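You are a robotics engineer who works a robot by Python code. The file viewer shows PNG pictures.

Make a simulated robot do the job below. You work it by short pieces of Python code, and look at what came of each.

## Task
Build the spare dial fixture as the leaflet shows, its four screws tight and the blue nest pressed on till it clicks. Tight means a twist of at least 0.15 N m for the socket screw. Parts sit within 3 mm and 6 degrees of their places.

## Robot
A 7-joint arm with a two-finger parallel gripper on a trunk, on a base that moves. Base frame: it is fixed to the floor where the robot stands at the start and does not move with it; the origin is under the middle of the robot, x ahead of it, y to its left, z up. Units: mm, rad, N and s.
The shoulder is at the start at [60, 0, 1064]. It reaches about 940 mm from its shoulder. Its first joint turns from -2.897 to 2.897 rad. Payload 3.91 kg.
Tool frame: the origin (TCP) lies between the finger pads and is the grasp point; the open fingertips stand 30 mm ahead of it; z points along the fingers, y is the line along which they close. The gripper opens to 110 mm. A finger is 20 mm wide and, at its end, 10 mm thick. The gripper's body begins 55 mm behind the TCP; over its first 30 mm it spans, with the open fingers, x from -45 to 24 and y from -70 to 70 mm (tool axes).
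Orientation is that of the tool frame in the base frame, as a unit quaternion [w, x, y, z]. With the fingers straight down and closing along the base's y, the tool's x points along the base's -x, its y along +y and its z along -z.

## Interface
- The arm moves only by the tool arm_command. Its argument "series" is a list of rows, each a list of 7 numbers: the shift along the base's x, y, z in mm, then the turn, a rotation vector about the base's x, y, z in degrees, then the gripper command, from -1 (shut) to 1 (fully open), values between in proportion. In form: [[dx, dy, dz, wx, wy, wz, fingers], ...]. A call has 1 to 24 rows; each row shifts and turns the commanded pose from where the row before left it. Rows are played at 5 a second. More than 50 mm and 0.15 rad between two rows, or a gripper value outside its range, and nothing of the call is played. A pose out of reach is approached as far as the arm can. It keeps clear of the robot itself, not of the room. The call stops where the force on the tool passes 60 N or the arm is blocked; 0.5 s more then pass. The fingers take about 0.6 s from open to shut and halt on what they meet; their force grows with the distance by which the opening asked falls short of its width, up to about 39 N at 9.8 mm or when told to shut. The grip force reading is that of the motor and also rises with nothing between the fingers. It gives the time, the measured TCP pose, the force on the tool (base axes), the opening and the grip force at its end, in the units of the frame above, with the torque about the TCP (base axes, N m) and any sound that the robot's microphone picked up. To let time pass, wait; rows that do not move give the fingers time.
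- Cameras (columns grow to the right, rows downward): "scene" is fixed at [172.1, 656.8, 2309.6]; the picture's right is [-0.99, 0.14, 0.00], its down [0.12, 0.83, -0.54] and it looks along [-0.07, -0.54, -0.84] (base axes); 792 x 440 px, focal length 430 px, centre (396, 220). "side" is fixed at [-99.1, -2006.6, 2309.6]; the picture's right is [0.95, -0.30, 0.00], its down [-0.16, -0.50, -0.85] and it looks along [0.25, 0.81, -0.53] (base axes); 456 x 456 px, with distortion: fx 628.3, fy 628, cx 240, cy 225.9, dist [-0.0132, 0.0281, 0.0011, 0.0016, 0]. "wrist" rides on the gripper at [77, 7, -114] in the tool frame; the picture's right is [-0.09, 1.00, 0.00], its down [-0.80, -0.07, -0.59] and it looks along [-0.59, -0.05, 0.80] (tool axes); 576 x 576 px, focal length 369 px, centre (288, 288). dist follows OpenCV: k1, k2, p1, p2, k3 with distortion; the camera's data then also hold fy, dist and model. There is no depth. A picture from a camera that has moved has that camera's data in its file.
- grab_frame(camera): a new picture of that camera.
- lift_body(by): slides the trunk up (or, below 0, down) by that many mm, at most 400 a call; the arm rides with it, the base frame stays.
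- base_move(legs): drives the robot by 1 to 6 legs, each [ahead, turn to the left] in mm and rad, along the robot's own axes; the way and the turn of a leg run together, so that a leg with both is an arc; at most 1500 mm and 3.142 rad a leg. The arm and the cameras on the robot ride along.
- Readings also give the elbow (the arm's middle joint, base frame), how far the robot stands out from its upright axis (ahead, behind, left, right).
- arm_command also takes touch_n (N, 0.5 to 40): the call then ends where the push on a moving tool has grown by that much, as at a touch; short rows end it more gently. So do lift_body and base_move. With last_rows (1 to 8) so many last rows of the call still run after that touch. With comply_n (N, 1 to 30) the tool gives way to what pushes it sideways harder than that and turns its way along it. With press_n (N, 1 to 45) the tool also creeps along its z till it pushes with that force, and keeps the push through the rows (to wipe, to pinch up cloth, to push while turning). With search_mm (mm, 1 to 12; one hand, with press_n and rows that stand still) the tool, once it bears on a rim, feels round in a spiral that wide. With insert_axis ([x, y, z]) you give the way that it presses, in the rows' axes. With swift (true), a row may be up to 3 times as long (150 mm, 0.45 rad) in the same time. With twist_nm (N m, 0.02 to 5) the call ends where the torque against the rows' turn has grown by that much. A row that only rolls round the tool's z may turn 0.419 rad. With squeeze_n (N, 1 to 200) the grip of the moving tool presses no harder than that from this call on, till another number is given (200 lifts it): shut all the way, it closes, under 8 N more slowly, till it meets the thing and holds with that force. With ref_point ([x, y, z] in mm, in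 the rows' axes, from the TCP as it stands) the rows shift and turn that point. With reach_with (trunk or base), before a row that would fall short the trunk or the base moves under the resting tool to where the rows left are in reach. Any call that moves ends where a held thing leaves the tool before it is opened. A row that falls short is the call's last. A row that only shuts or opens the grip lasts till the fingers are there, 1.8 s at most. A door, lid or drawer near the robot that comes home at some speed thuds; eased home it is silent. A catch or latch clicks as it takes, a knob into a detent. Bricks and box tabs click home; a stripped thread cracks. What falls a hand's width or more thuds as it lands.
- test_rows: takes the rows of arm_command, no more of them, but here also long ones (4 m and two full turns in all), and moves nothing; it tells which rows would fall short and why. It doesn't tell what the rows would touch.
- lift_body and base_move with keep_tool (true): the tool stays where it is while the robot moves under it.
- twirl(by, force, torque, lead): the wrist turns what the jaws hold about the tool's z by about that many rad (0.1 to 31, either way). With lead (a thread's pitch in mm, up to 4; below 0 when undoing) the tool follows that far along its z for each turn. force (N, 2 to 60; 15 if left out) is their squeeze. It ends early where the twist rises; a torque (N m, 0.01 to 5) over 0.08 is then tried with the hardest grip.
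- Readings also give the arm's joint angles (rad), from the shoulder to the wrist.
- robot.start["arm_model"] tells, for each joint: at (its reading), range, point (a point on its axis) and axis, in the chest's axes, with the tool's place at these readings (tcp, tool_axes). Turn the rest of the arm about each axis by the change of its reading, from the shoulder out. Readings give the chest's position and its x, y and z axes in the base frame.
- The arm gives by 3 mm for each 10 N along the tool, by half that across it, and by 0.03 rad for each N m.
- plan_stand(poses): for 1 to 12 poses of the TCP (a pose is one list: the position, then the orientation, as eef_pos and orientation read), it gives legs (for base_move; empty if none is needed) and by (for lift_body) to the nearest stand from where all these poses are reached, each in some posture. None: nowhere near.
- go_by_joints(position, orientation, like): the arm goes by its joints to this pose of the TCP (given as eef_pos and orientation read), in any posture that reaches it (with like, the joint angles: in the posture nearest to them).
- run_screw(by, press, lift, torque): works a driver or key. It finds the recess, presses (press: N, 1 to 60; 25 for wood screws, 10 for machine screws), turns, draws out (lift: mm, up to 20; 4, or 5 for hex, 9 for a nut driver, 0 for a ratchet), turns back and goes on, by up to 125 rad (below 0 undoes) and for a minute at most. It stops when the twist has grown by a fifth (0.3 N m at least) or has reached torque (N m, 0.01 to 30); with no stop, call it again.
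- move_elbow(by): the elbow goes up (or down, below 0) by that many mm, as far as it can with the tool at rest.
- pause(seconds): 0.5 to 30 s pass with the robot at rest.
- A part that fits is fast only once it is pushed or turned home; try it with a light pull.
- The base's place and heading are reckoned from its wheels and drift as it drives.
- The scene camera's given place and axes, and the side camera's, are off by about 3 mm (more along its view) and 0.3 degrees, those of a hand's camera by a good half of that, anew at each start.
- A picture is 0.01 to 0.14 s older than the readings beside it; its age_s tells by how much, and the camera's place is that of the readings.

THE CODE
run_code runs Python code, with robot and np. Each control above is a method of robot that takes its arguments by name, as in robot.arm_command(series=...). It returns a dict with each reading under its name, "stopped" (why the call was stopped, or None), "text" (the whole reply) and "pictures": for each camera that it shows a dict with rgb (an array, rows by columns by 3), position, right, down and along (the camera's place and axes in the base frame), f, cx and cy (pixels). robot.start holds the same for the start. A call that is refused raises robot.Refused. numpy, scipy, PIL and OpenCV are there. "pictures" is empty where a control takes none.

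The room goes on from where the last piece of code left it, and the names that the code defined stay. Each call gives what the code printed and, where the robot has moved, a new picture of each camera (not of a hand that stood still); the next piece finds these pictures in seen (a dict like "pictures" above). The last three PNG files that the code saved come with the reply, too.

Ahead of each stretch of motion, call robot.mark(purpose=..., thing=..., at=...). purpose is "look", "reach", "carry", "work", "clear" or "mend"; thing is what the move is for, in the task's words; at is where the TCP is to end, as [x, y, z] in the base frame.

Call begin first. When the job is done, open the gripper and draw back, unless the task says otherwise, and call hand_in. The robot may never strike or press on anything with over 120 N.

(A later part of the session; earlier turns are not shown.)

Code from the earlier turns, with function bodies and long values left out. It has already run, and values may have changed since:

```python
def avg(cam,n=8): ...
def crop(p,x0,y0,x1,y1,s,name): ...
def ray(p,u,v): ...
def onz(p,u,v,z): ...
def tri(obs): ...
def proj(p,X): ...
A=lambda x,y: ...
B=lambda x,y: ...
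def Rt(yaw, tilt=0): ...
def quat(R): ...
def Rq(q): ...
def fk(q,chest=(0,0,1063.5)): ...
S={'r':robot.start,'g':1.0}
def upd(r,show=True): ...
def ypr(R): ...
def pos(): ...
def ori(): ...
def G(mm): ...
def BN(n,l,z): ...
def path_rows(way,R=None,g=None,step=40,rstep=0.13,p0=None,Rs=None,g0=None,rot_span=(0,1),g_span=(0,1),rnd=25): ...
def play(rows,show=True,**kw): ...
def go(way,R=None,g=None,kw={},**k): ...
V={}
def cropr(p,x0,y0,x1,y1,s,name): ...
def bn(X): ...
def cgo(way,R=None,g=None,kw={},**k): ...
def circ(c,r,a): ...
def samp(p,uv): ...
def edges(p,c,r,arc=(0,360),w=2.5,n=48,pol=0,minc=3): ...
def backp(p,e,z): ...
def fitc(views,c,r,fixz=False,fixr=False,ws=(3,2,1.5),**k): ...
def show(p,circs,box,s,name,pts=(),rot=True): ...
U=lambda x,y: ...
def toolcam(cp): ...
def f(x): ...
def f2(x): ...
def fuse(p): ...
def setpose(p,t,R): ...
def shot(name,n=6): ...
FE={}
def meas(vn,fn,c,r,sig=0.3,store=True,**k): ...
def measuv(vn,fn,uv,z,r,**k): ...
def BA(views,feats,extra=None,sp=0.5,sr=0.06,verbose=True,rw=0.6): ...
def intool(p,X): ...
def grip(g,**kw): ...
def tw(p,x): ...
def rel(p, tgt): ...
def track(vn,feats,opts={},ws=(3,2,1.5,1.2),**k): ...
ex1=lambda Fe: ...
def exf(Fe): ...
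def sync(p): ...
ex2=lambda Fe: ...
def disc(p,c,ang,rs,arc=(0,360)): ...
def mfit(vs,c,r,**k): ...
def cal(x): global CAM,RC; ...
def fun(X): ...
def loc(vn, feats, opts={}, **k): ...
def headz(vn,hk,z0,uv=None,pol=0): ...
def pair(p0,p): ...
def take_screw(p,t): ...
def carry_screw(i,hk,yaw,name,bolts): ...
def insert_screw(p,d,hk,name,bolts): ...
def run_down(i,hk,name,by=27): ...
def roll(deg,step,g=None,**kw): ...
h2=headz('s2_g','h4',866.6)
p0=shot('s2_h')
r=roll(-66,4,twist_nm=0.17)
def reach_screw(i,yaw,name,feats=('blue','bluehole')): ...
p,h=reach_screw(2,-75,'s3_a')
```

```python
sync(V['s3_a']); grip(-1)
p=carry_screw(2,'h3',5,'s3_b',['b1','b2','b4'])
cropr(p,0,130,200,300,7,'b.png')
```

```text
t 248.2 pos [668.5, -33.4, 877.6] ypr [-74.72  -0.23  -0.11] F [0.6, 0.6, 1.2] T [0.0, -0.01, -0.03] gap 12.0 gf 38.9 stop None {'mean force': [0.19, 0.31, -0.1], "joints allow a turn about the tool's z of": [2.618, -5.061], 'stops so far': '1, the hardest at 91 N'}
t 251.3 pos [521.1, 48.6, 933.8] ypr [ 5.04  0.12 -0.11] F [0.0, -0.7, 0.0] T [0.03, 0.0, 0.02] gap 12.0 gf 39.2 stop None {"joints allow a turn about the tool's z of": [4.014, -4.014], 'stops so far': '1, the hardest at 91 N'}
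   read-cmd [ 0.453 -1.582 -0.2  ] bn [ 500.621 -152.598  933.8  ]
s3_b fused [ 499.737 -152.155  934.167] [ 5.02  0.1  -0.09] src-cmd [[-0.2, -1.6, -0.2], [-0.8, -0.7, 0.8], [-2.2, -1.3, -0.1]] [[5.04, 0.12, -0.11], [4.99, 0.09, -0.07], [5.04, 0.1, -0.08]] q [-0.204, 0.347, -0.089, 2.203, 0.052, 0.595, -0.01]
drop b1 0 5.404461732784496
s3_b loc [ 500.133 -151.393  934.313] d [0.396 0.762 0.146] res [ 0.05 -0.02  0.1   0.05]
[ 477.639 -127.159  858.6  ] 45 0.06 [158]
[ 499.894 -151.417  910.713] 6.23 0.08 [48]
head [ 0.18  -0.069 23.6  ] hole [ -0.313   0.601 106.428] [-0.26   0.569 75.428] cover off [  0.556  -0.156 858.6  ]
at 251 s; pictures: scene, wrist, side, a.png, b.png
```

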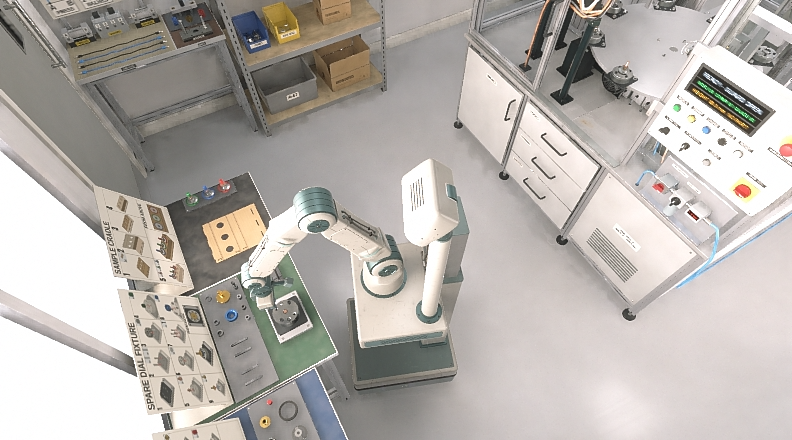

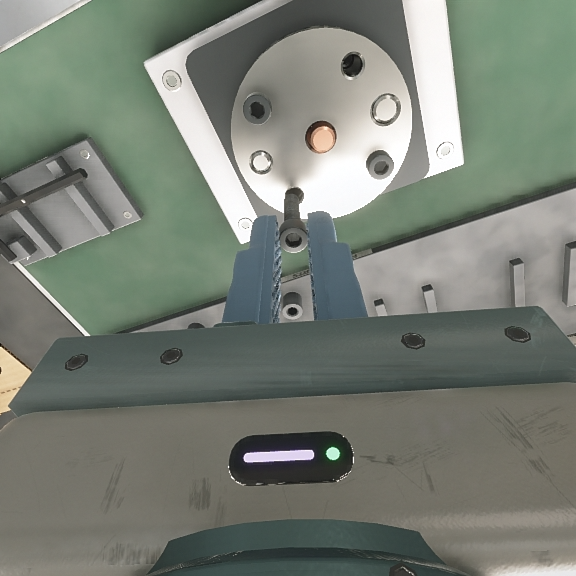

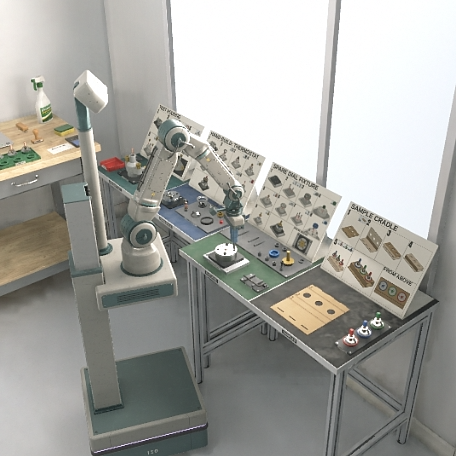

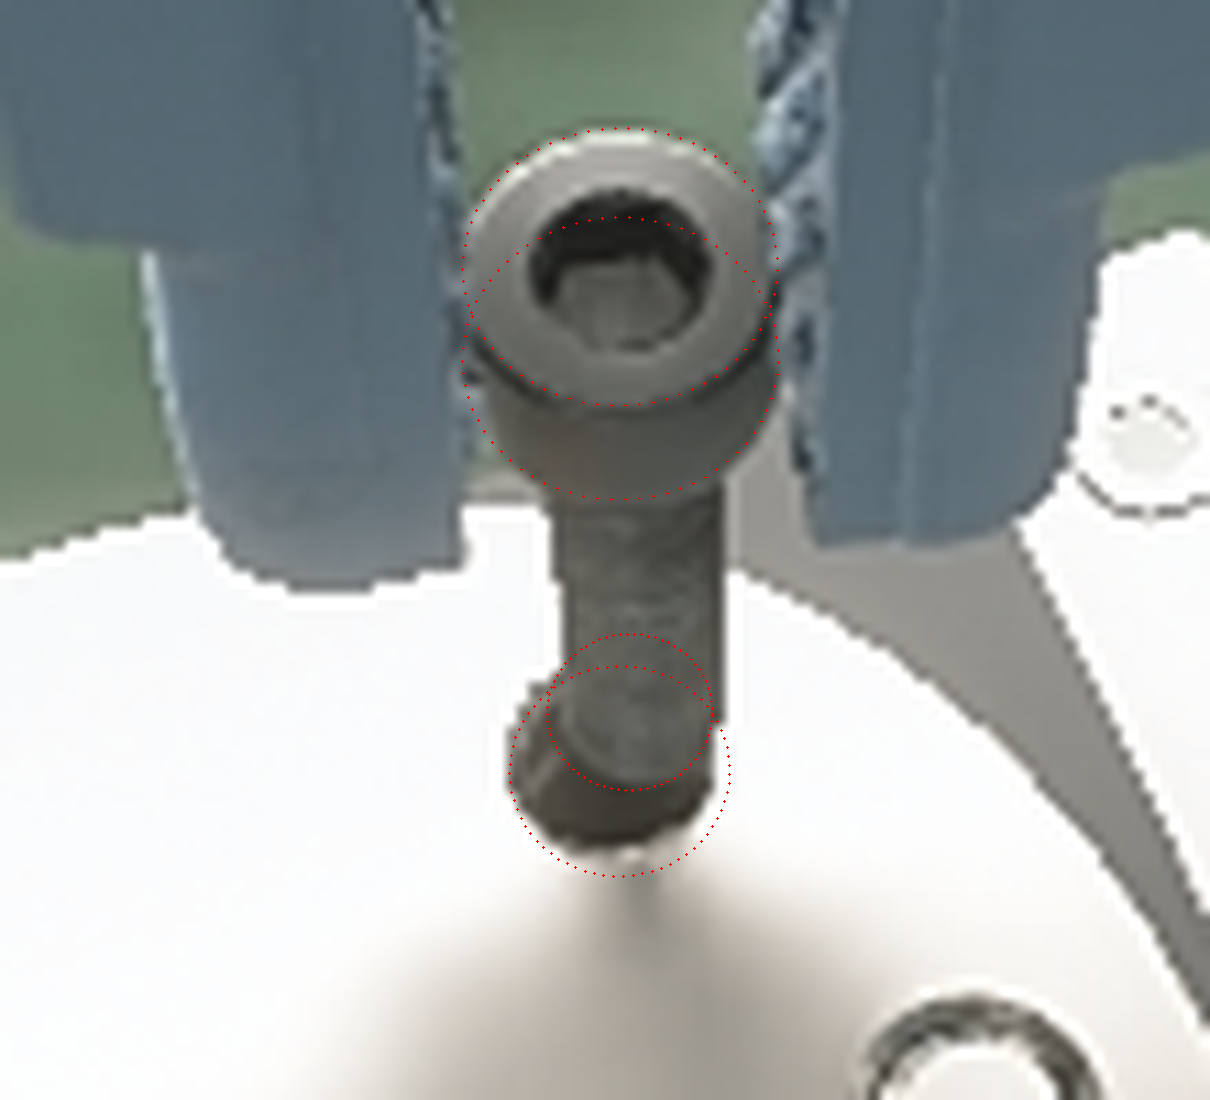

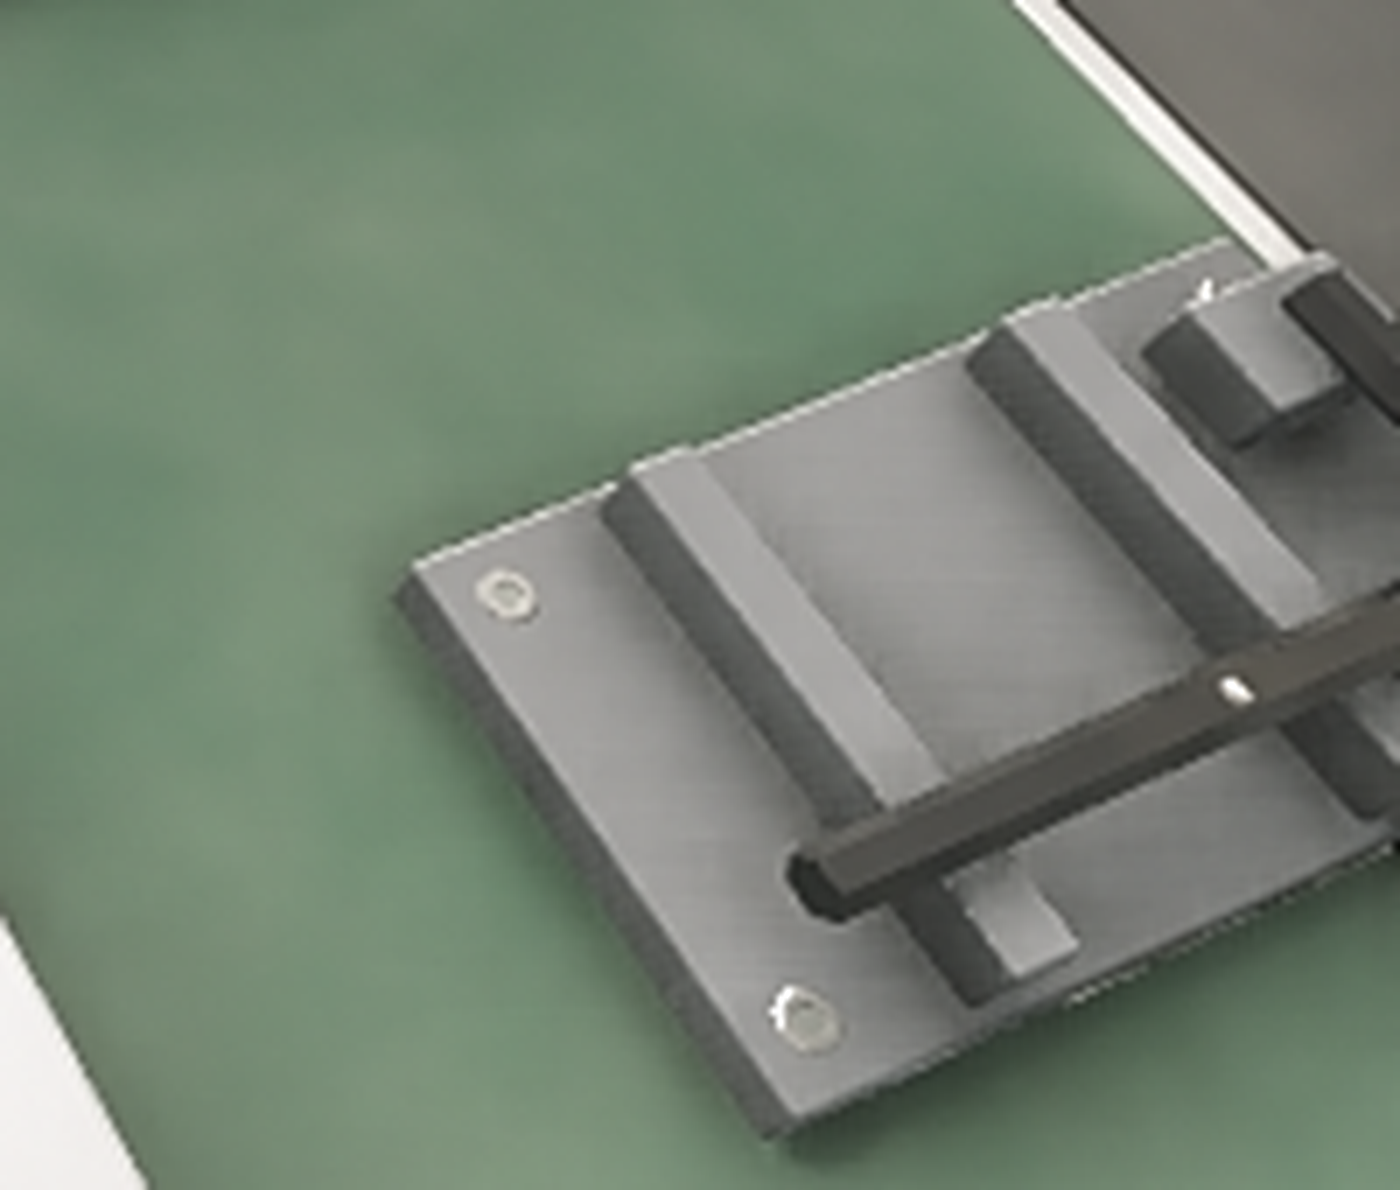

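```python
p=insert_screw(V['s3_b'],(-0.5,0.7),'h3','s3_c',['b2','b4'])
```

```text
t 253.8 pos [520.3, 49.5, 897.1] ypr [ 4.93  0.12 -0.11] F [-0.1, -0.8, 1.1] T [0.01, -0.03, -0.03] gap 11.9 gf 38.7 stop stopped in row 10: the force on the tool changed by as much as was asked; the commanded pose now lies on the row's line, as far along as the tool got {"joints allow a turn about the tool's z of": [4.014, -4.014], 'stops so far': '1, the hardest at 91 N', 'stopped in row 10': "the force on the tool changed by as much as was asked; the commanded pose now lies on the row's line, as far along as the tool got"}
   read-cmd [0. 0. 0.] bn [ 500.222 -151.462  897.1  ]
s3_c fused [ 500.356 -151.089  896.973] [ 4.93  0.11 -0.08] src-cmd [[0.0, 0.0, 0.0], [1.0, 0.9, 0.7], [-0.5, 0.3, -1.1]] [[4.93, 0.12, -0.11], [4.96, 0.09, -0.01], [4.91, 0.12, -0.1]] q [-0.194, 0.433, -0.075, 2.218, 0.066, 0.494, -0.019]
s3_c loc [ 500.423 -150.747  897.219] d [0.067 0.342 0.246] res [-0.   -0.08  0.07  0.1 ]
s3_c h3 head top z 872.11 872.11 side off 0.13 r 6.06 3.7 in tool [-0.1   -0.058 25.111]
at 254 s; pictures: scene, wrist, side, a.png
```

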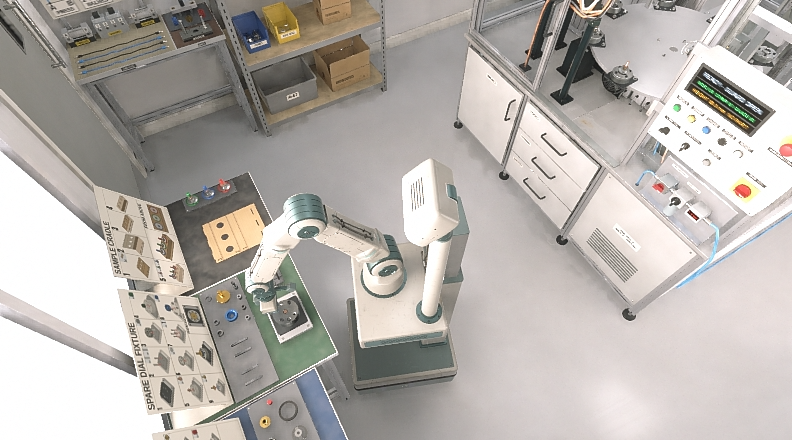

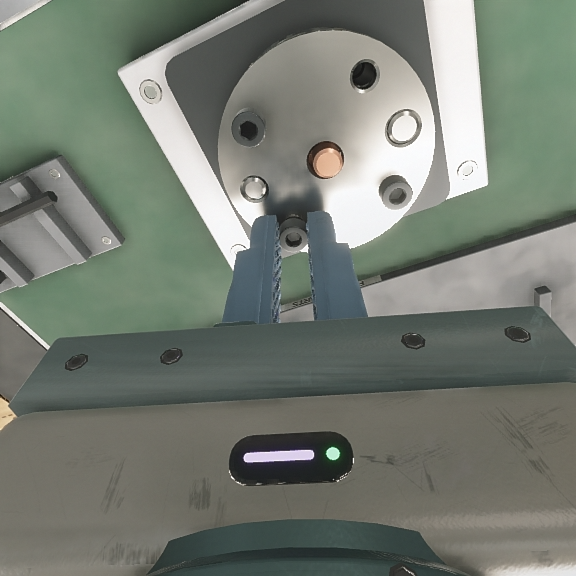

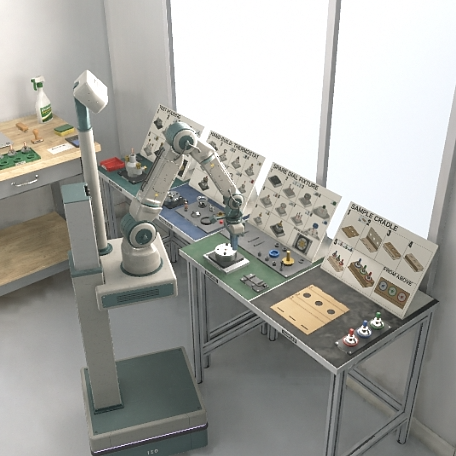

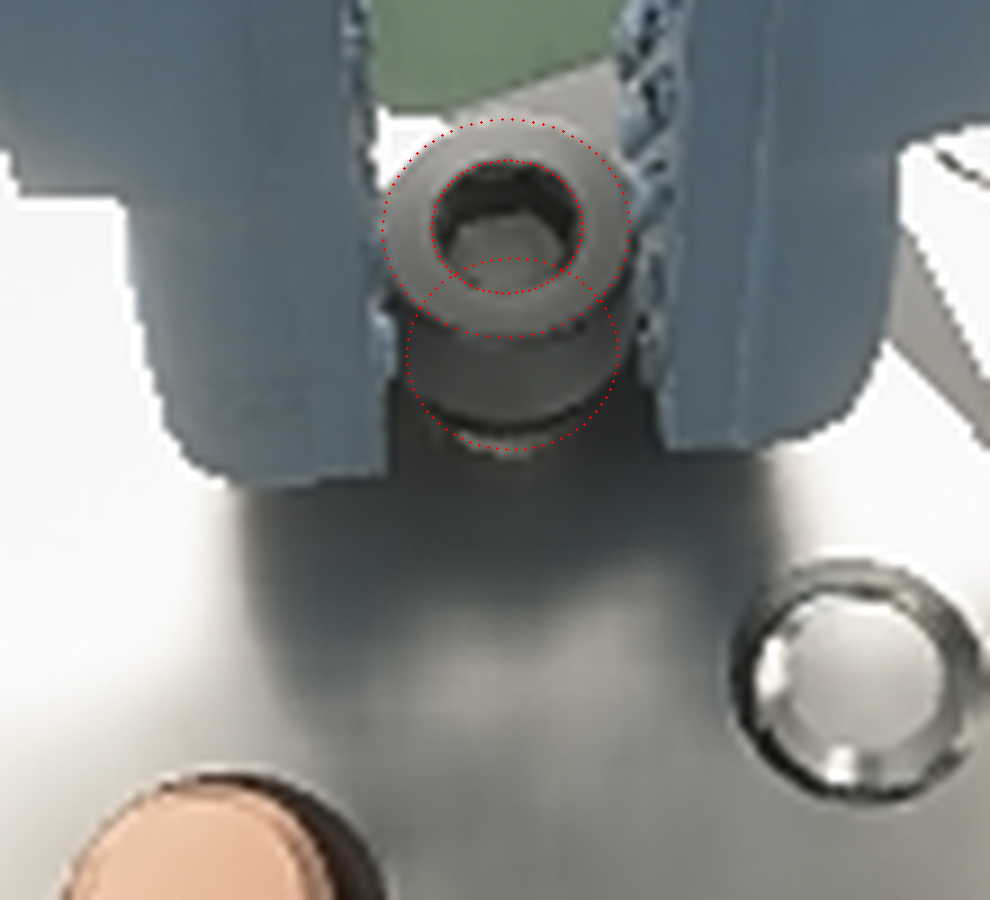

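```python
def run_down(i,hk,name,by=31,lead=1.0):
    robot.mark(purpose='work',thing='socket screw %d'%(i+1),at=list(np.r_[FE[hk][0][:2],892]))
    r=upd(robot.twirl(by=by,force=15,torque=0.07,lead=lead)); print(r['text'])
    S['g']=G(r['finger_gap']); S['cmd']=pos(); S['cR']=ori()
    p=shot(name)
    show(p,[FE[k] for k in('b1','b2','b3','b4','crim')]+[(np.r_[FE[hk][0][:2],866.3],6.2)],(0,0,576,330),2.8,'a.png'); return p
p=run_down(2,'h3','s3_d')
```

```text
t 311.1 pos [520.7, 50.2, 892.2] ypr [153.29   0.2   -0.64] F [-1.0, -1.1, 1.1] T [-0.02, -0.02, 0.01] gap 20.9 gf 0.0 stop None {'mean force': [0.05, -0.06, -0.35], 'stops so far': '1, the hardest at 91 N', 'fingers rolled': 28.798, 'strokes': 10}
t: 311.1
eef_pos: [520.7, 50.2, 892.2]
orientation: [-0.005, 0.973, -0.231, 0.003]
force: [-1.0, -1.1, 1.1]
mean force: [0.05, -0.06, -0.35]
torque: [-0.02, -0.02, 0.01]
finger_gap: 20.9
gripper_force: 0.0
joint angles: [-0.876, 0.635, -0.906, 2.227, 0.862, 0.672, 2.948]
elbow: [311.2, 169.6, 1355.2]
trunk travel left (down, up): [-509.0, 101.0]
robot x, y, heading: [74.7, 3.0, 0.006]
stands out: [540.0, 250.0, 258.0, 258.0]
chest position: [72.5, 0.4, 1064.3]
chest axes: [[1.0, 0.0008, -0.0001], [-0.0008, 1.0, -0.0002], [0.0001, 0.0002, 1.0]]
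stops so far: 1, the hardest at 91 N
fingers rolled: 28.798
strokes: 10
s3_d fused [ 500.471 -150.468  892.966] [153.34   0.2   -0.61] src-cmd [[0.0, 0.0, 0.0], [0.0, -0.3, 1.5], [-1.2, 1.8, 0.8]] [[153.29, 0.2, -0.64], [153.4, 0.25, -0.59], [153.34, 0.16, -0.6]] q [-0.876, 0.635, -0.906, 2.227, 0.862, 0.672, 2.948]
at 311 s; pictures: scene, wrist, side, a.png
```

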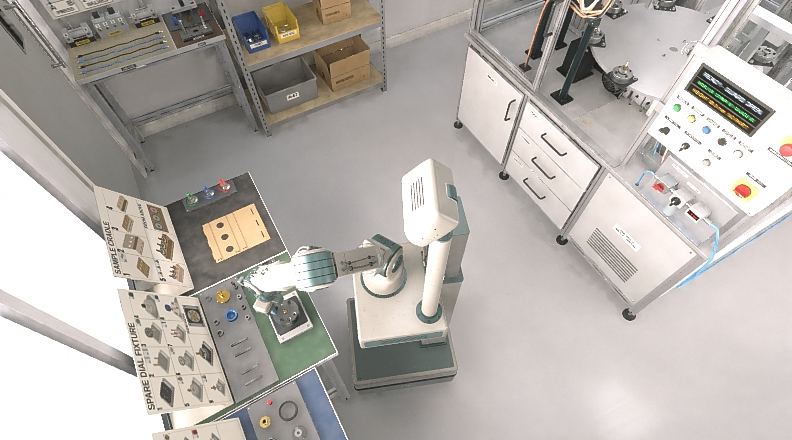

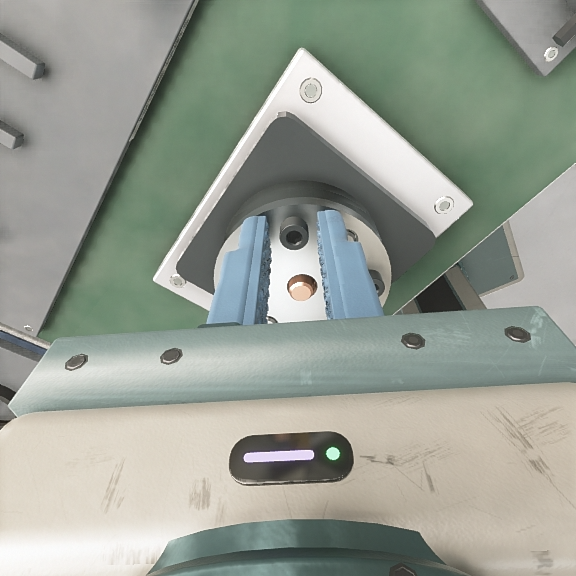

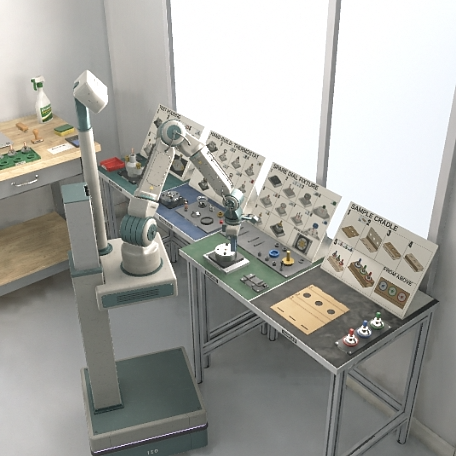

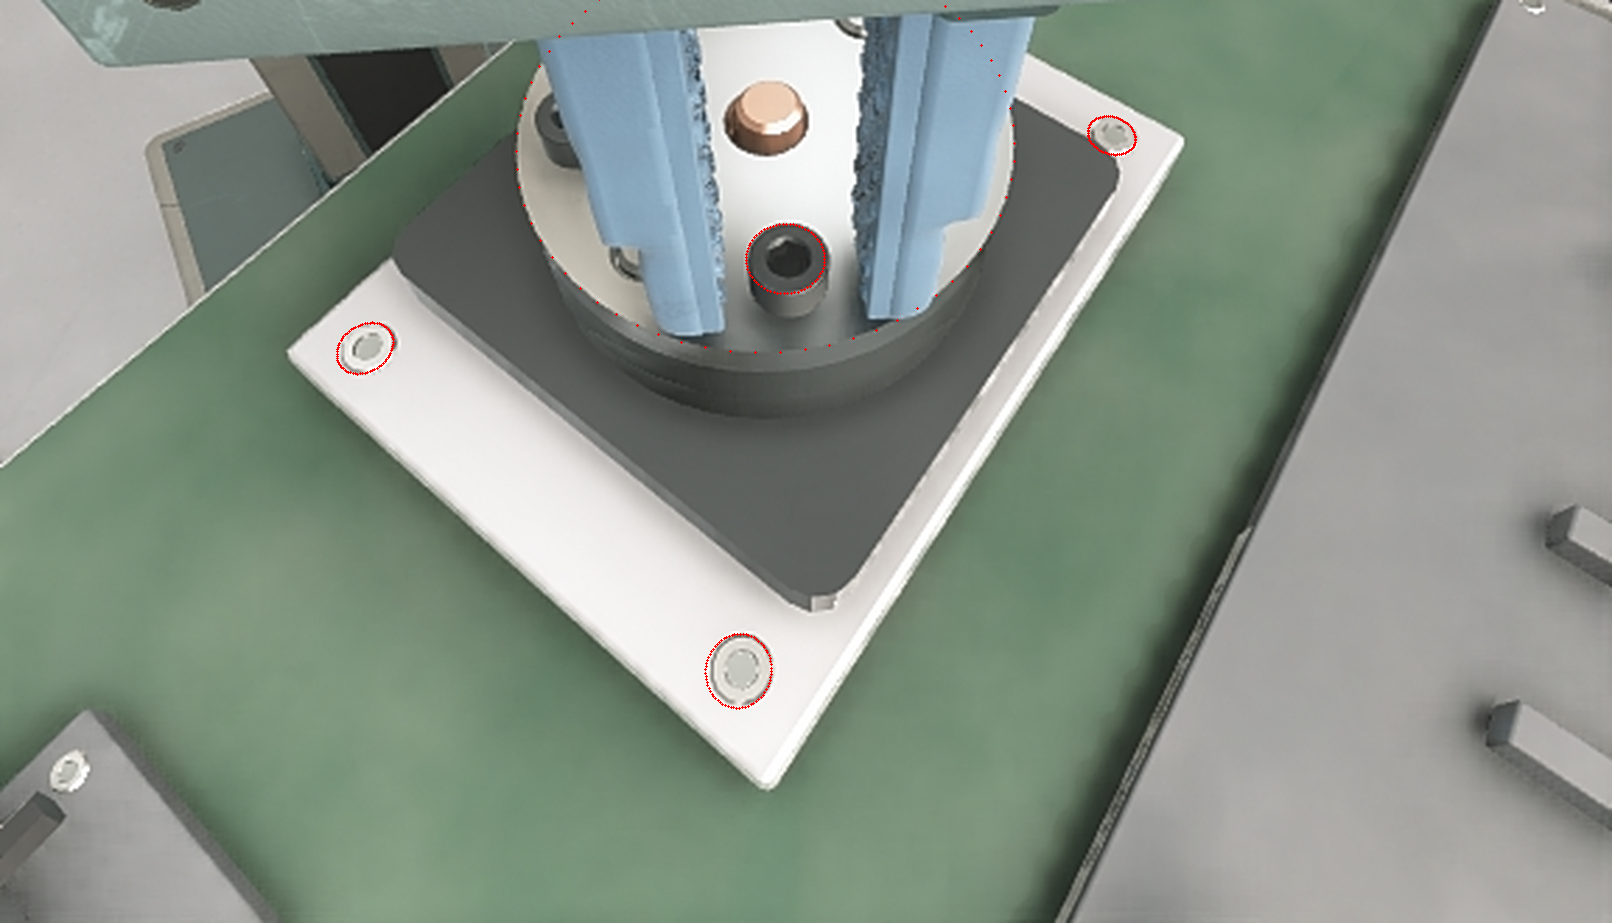

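```python
p=run_down(2,'h3','s3_e',by=2.8,lead=1.0)
```

```text
t 324.2 pos [521.5, 50.3, 892.2] ypr [-133.95    0.86   -0.26] F [0.2, 0.7, 0.1] T [-0.02, -0.04, 0.02] gap 18.7 gf 0.0 stop the twist at the wrist rose to the torque asked for {'mean force': [-0.3, -0.1, 0.55], 'stops so far': '1, the hardest at 91 N', 'fingers rolled': 1.518, 'strokes': 3}
t: 324.2
eef_pos: [521.5, 50.3, 892.2]
orientation: [-0.005, 0.92, 0.391, 0.006]
force: [0.2, 0.7, 0.1]
mean force: [-0.3, -0.1, 0.55]
torque: [-0.02, -0.04, 0.02]
finger_gap: 18.7
gripper_force: 0.0
joint angles: [-0.639, 0.518, -0.606, 2.225, 0.597, 0.55, 1.911]
elbow: [318.9, 111.4, 1379.2]
trunk travel left (down, up): [-509.0, 101.0]
robot x, y, heading: [74.7, 3.0, 0.006]
stands out: [532.0, 250.0, 258.0, 258.0]
chest position: [72.5, 0.4, 1064.3]
chest axes: [[1.0, 0.0007, -0.0001], [-0.0007, 1.0, -0.0001], [0.0001, 0.0001, 1.0]]
stops so far: 1, the hardest at 91 N
fingers rolled: 1.518
strokes: 3
stopped: the twist at the wrist rose to the torque asked for
s3_e fused [ 500.954 -150.815  892.248] [-133.89    0.85   -0.28] src-cmd [[0.0, 0.0, 0.0], [0.0, 0.4, 0.5], [-2.1, 0.7, -0.4]] [[-133.95, 0.86, -0.26], [-133.88, 0.84, -0.21], [-133.83, 0.85, -0.36]] q [-0.639, 0.518, -0.606, 2.225, 0.597, 0.55, 1.911]
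at 324 s; pictures: scene, wrist, side, a.png
```

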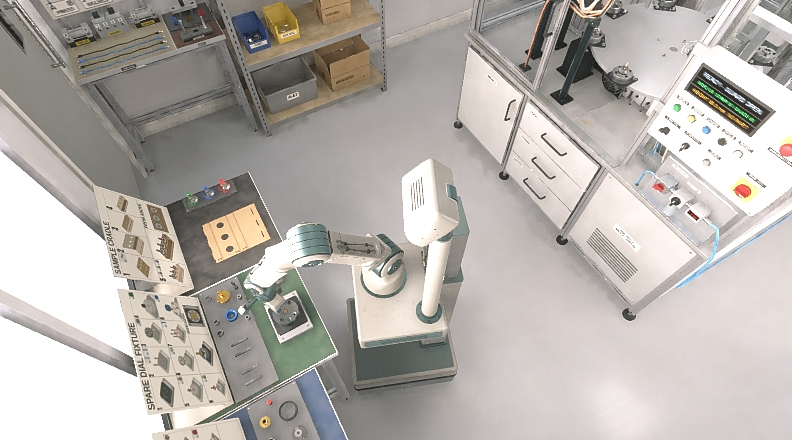

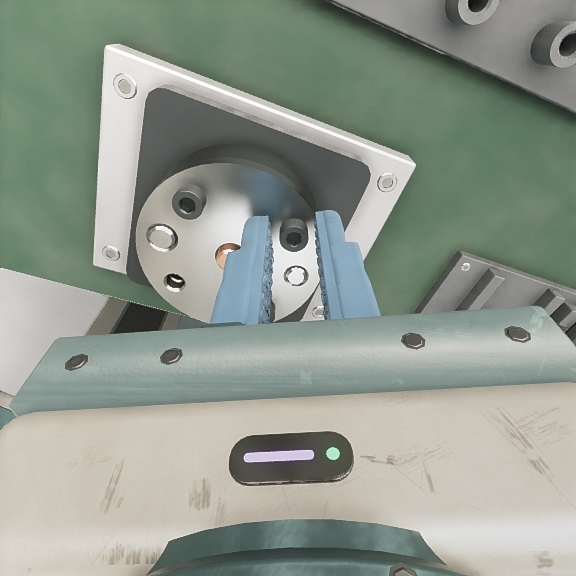

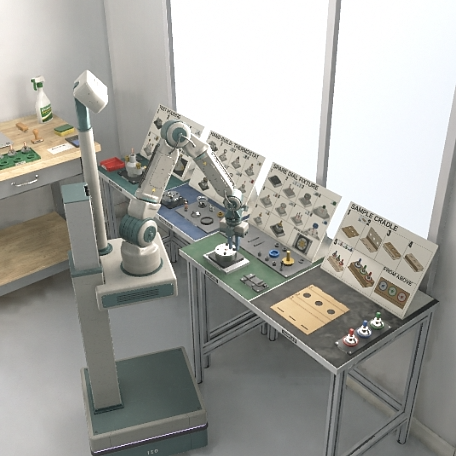

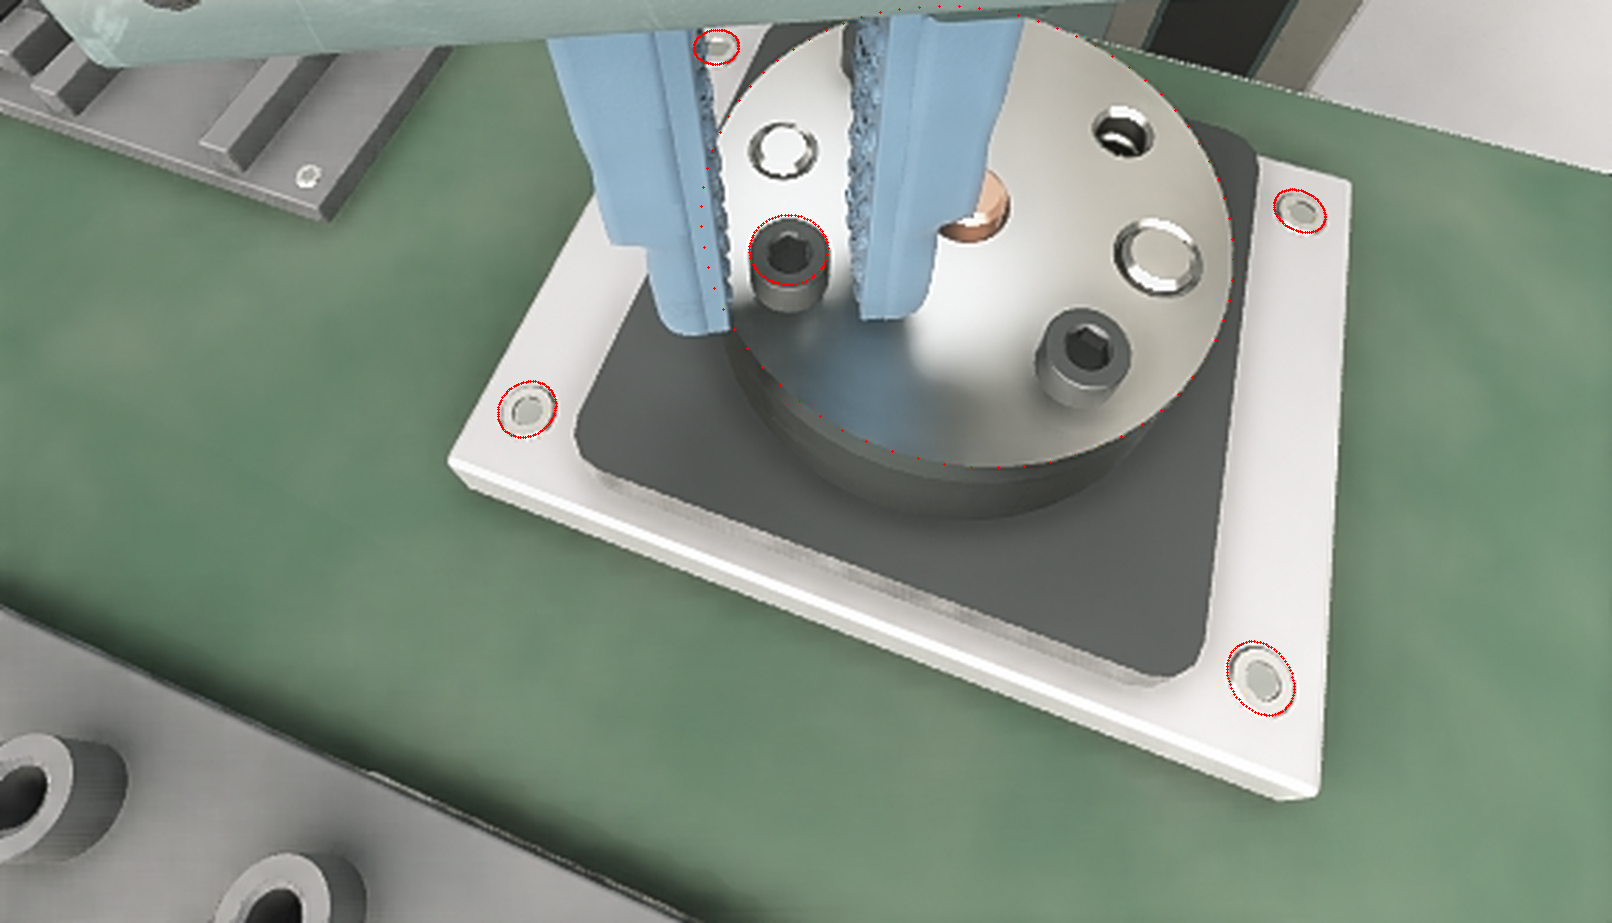

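```python
loc('s3_e',['b1','b3','b4'],pol=1); headz('s3_e','h3',866.3); sync(V['s3_e'])
p,h=reach_screw(3,-78,'s4_a',feats=('gold',))
cropr(p,0,100,230,330,6,'b.png')
```

```text
s3_e loc [ 500.597 -151.094  892.34 ] d [-0.357 -0.279  0.092] res [ 0.08  0.05 -0.    0.02 -0.03  0.01]
s3_e h3 head top z 866.38 865.44 side off 0.08 r 6.23 3.36 in tool [-0.527  0.007 26.894]
t 326.8 pos [686.5, -78.0, 877.7] ypr [-78.23  -0.06  -0.25] F [-0.8, 0.1, 0.0] T [0.01, -0.03, 0.04] gap 24.7 gf 0.0 stop None {"joints allow a turn about the tool's z of": [2.443, -4.887], 'stops so far': '1, the hardest at 91 N'}
   read-cmd [ 2.289 -0.494 -0.3  ] bn [ 605.673 -332.456  877.7  ]
s4_a fused [ 605.253 -332.683  878.275] [-78.19  -0.02  -0.21] src-cmd [[1.9, -1.3, -0.3], [2.1, -1.4, 1.0], [0.5, -2.0, 0.1]] [[-78.23, -0.06, -0.25], [-78.18, 0.02, -0.15], [-78.17, -0.01, -0.23]] q [-0.115, 0.803, -0.372, 1.611, 0.372, 0.801, 0.949]
s4_a loc [ 605.538 -332.853  878.377] d [ 0.285 -0.169  0.103] res [0.05 0.02]
[ 604.139 -331.041  852.8  ] 6.47 0.06 [48]
head in tool [ 1.534 -1.615 25.583]
at 327 s; pictures: scene, wrist, side, a.png, b.png
```

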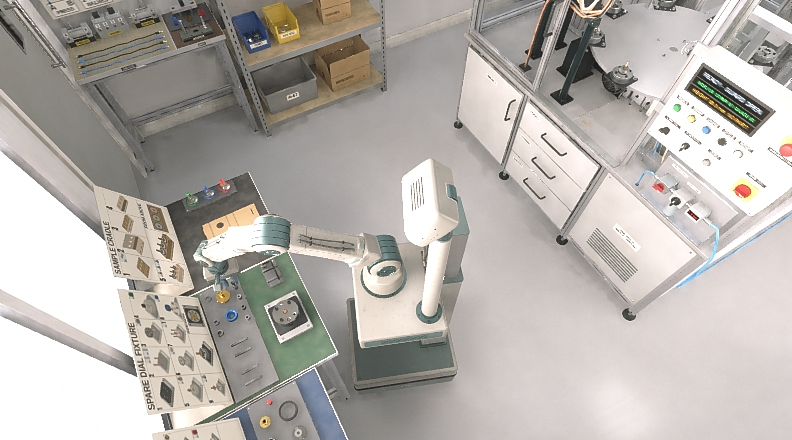

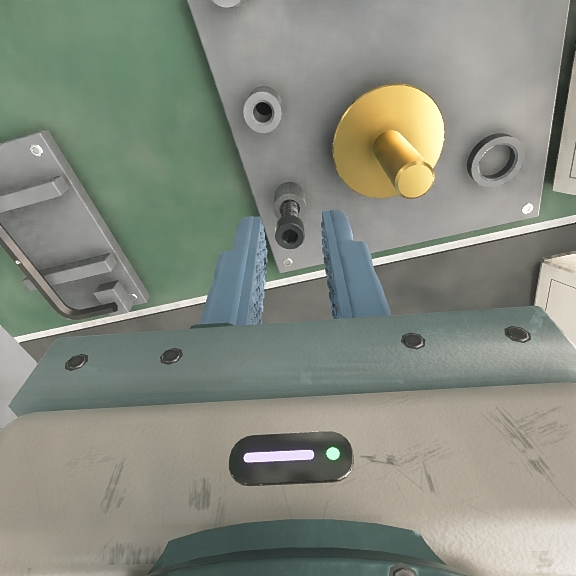

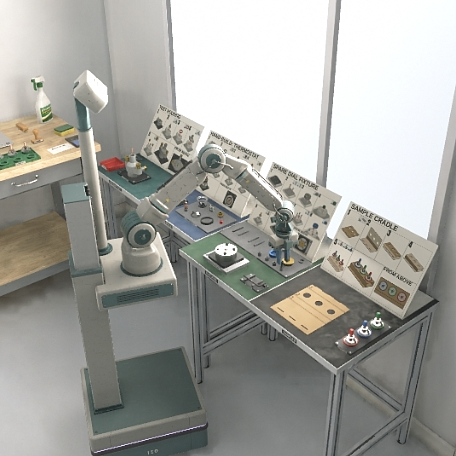

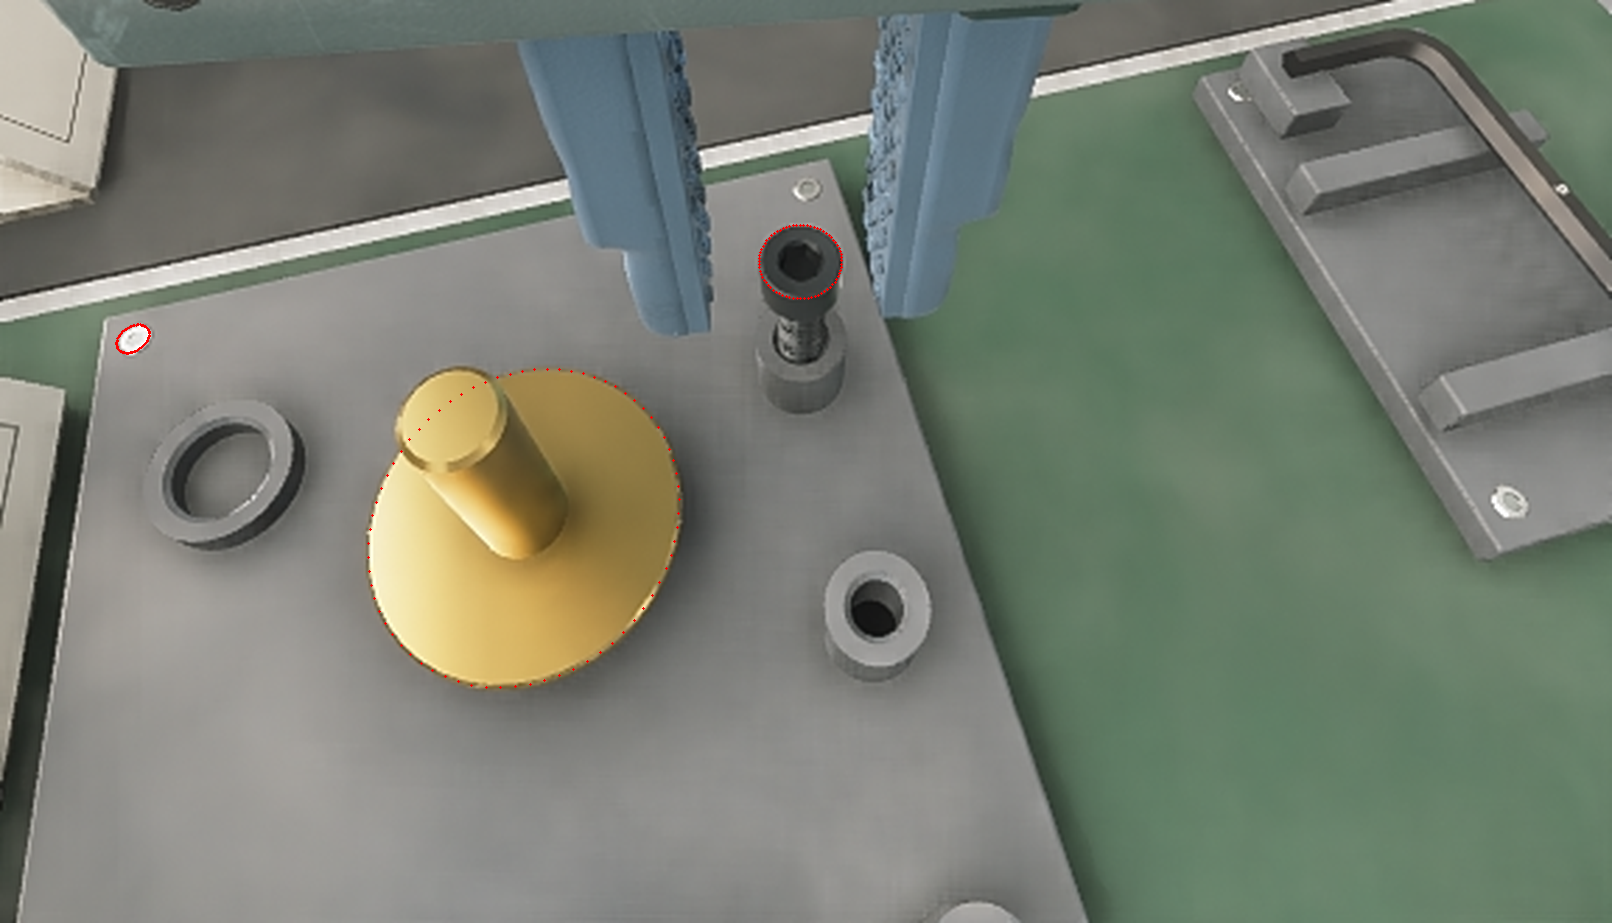

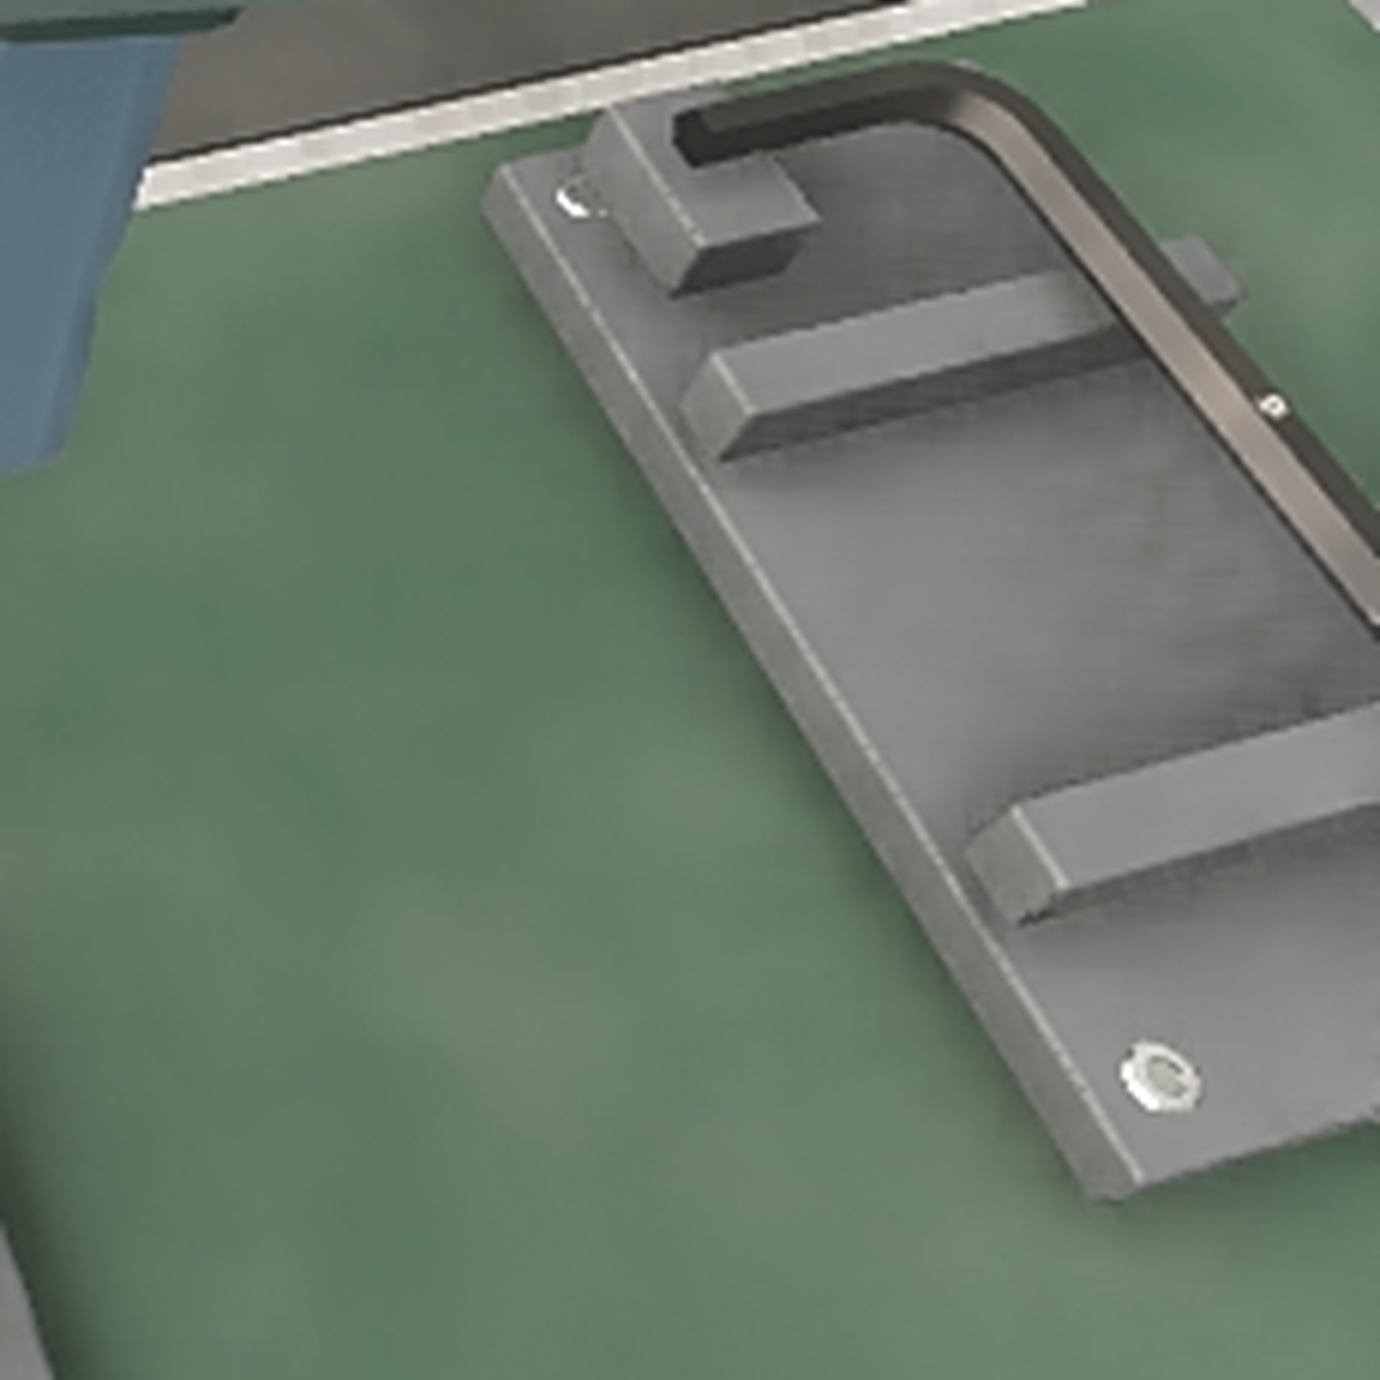

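```python
take_screw(V['s4_a'],intool(V['s4_a'],h[0])-[0,0,0.8])
p=carry_screw(3,'h1',30,'s4_b',['b1','b2','b3'])
```

```text
t 327.5 pos [684.3, -75.7, 877.6] ypr [-78.23  -0.06  -0.25] F [-0.5, 0.3, -0.5] T [0.01, 0.0, 0.01] gap 18.8 gf 0.1 stop None {"joints allow a turn about the tool's z of": [2.443, -4.887], 'stops so far': '1, the hardest at 91 N'}
   read-cmd [-0.328  1.548  0.2  ] bn [ 604.509 -329.493  877.6  ]
t 328.1 pos [684.3, -75.6, 877.7] ypr [-78.23  -0.06  -0.25] F [-0.5, -0.8, 0.1] T [0.02, 0.0, 0.01] gap 12.2 gf 38.7 stop None {'mean force': [-0.14, -0.23, 0.36], "joints allow a turn about the tool's z of": [2.443, -4.887], 'stops so far': '1, the hardest at 91 N'}
t 332.0 pos [456.3, 79.6, 935.7] ypr [30.02  0.02  0.36] F [-0.7, 0.2, -0.5] T [-0.03, 0.0, 0.0] gap 12.2 gf 39.0 stop None {"joints allow a turn about the tool's z of": [4.363, -3.84], 'stops so far': '1, the hardest at 91 N'}
   read-cmd [-3.122  2.915  1.7  ] bn [452.412 -99.344 935.7  ]
s4_b fused [452.188 -99.185 935.028] [30.02  0.    0.32] src-cmd [[-1.8, 3.9, 1.7], [-2.0, 4.0, 1.0], [-2.2, 4.3, 0.3]] [[30.02, 0.02, 0.36], [30.04, 0.04, 0.3], [30.0, -0.06, 0.29]] q [-0.187, 0.239, 0.054, 2.381, -0.016, 0.524, -0.271]
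s4_b loc [451.744 -99.758 934.611] d [-0.444 -0.573 -0.417] res [-0.14 -0.04  0.13 -0.04 -0.12 -0.05]
[ 477.536 -127.357  858.6  ] 45 0.16 [140]
[452.071 -99.676 911.011] 6.01 0.06 [47]
head [-0.34  -0.089 23.599] hole [ -1.59   -4.283 106.771] [-1.583 -4.117 75.771] cover off [  0.453  -0.354 858.6  ]
at 332 s; pictures: scene, wrist, side, a.png
```

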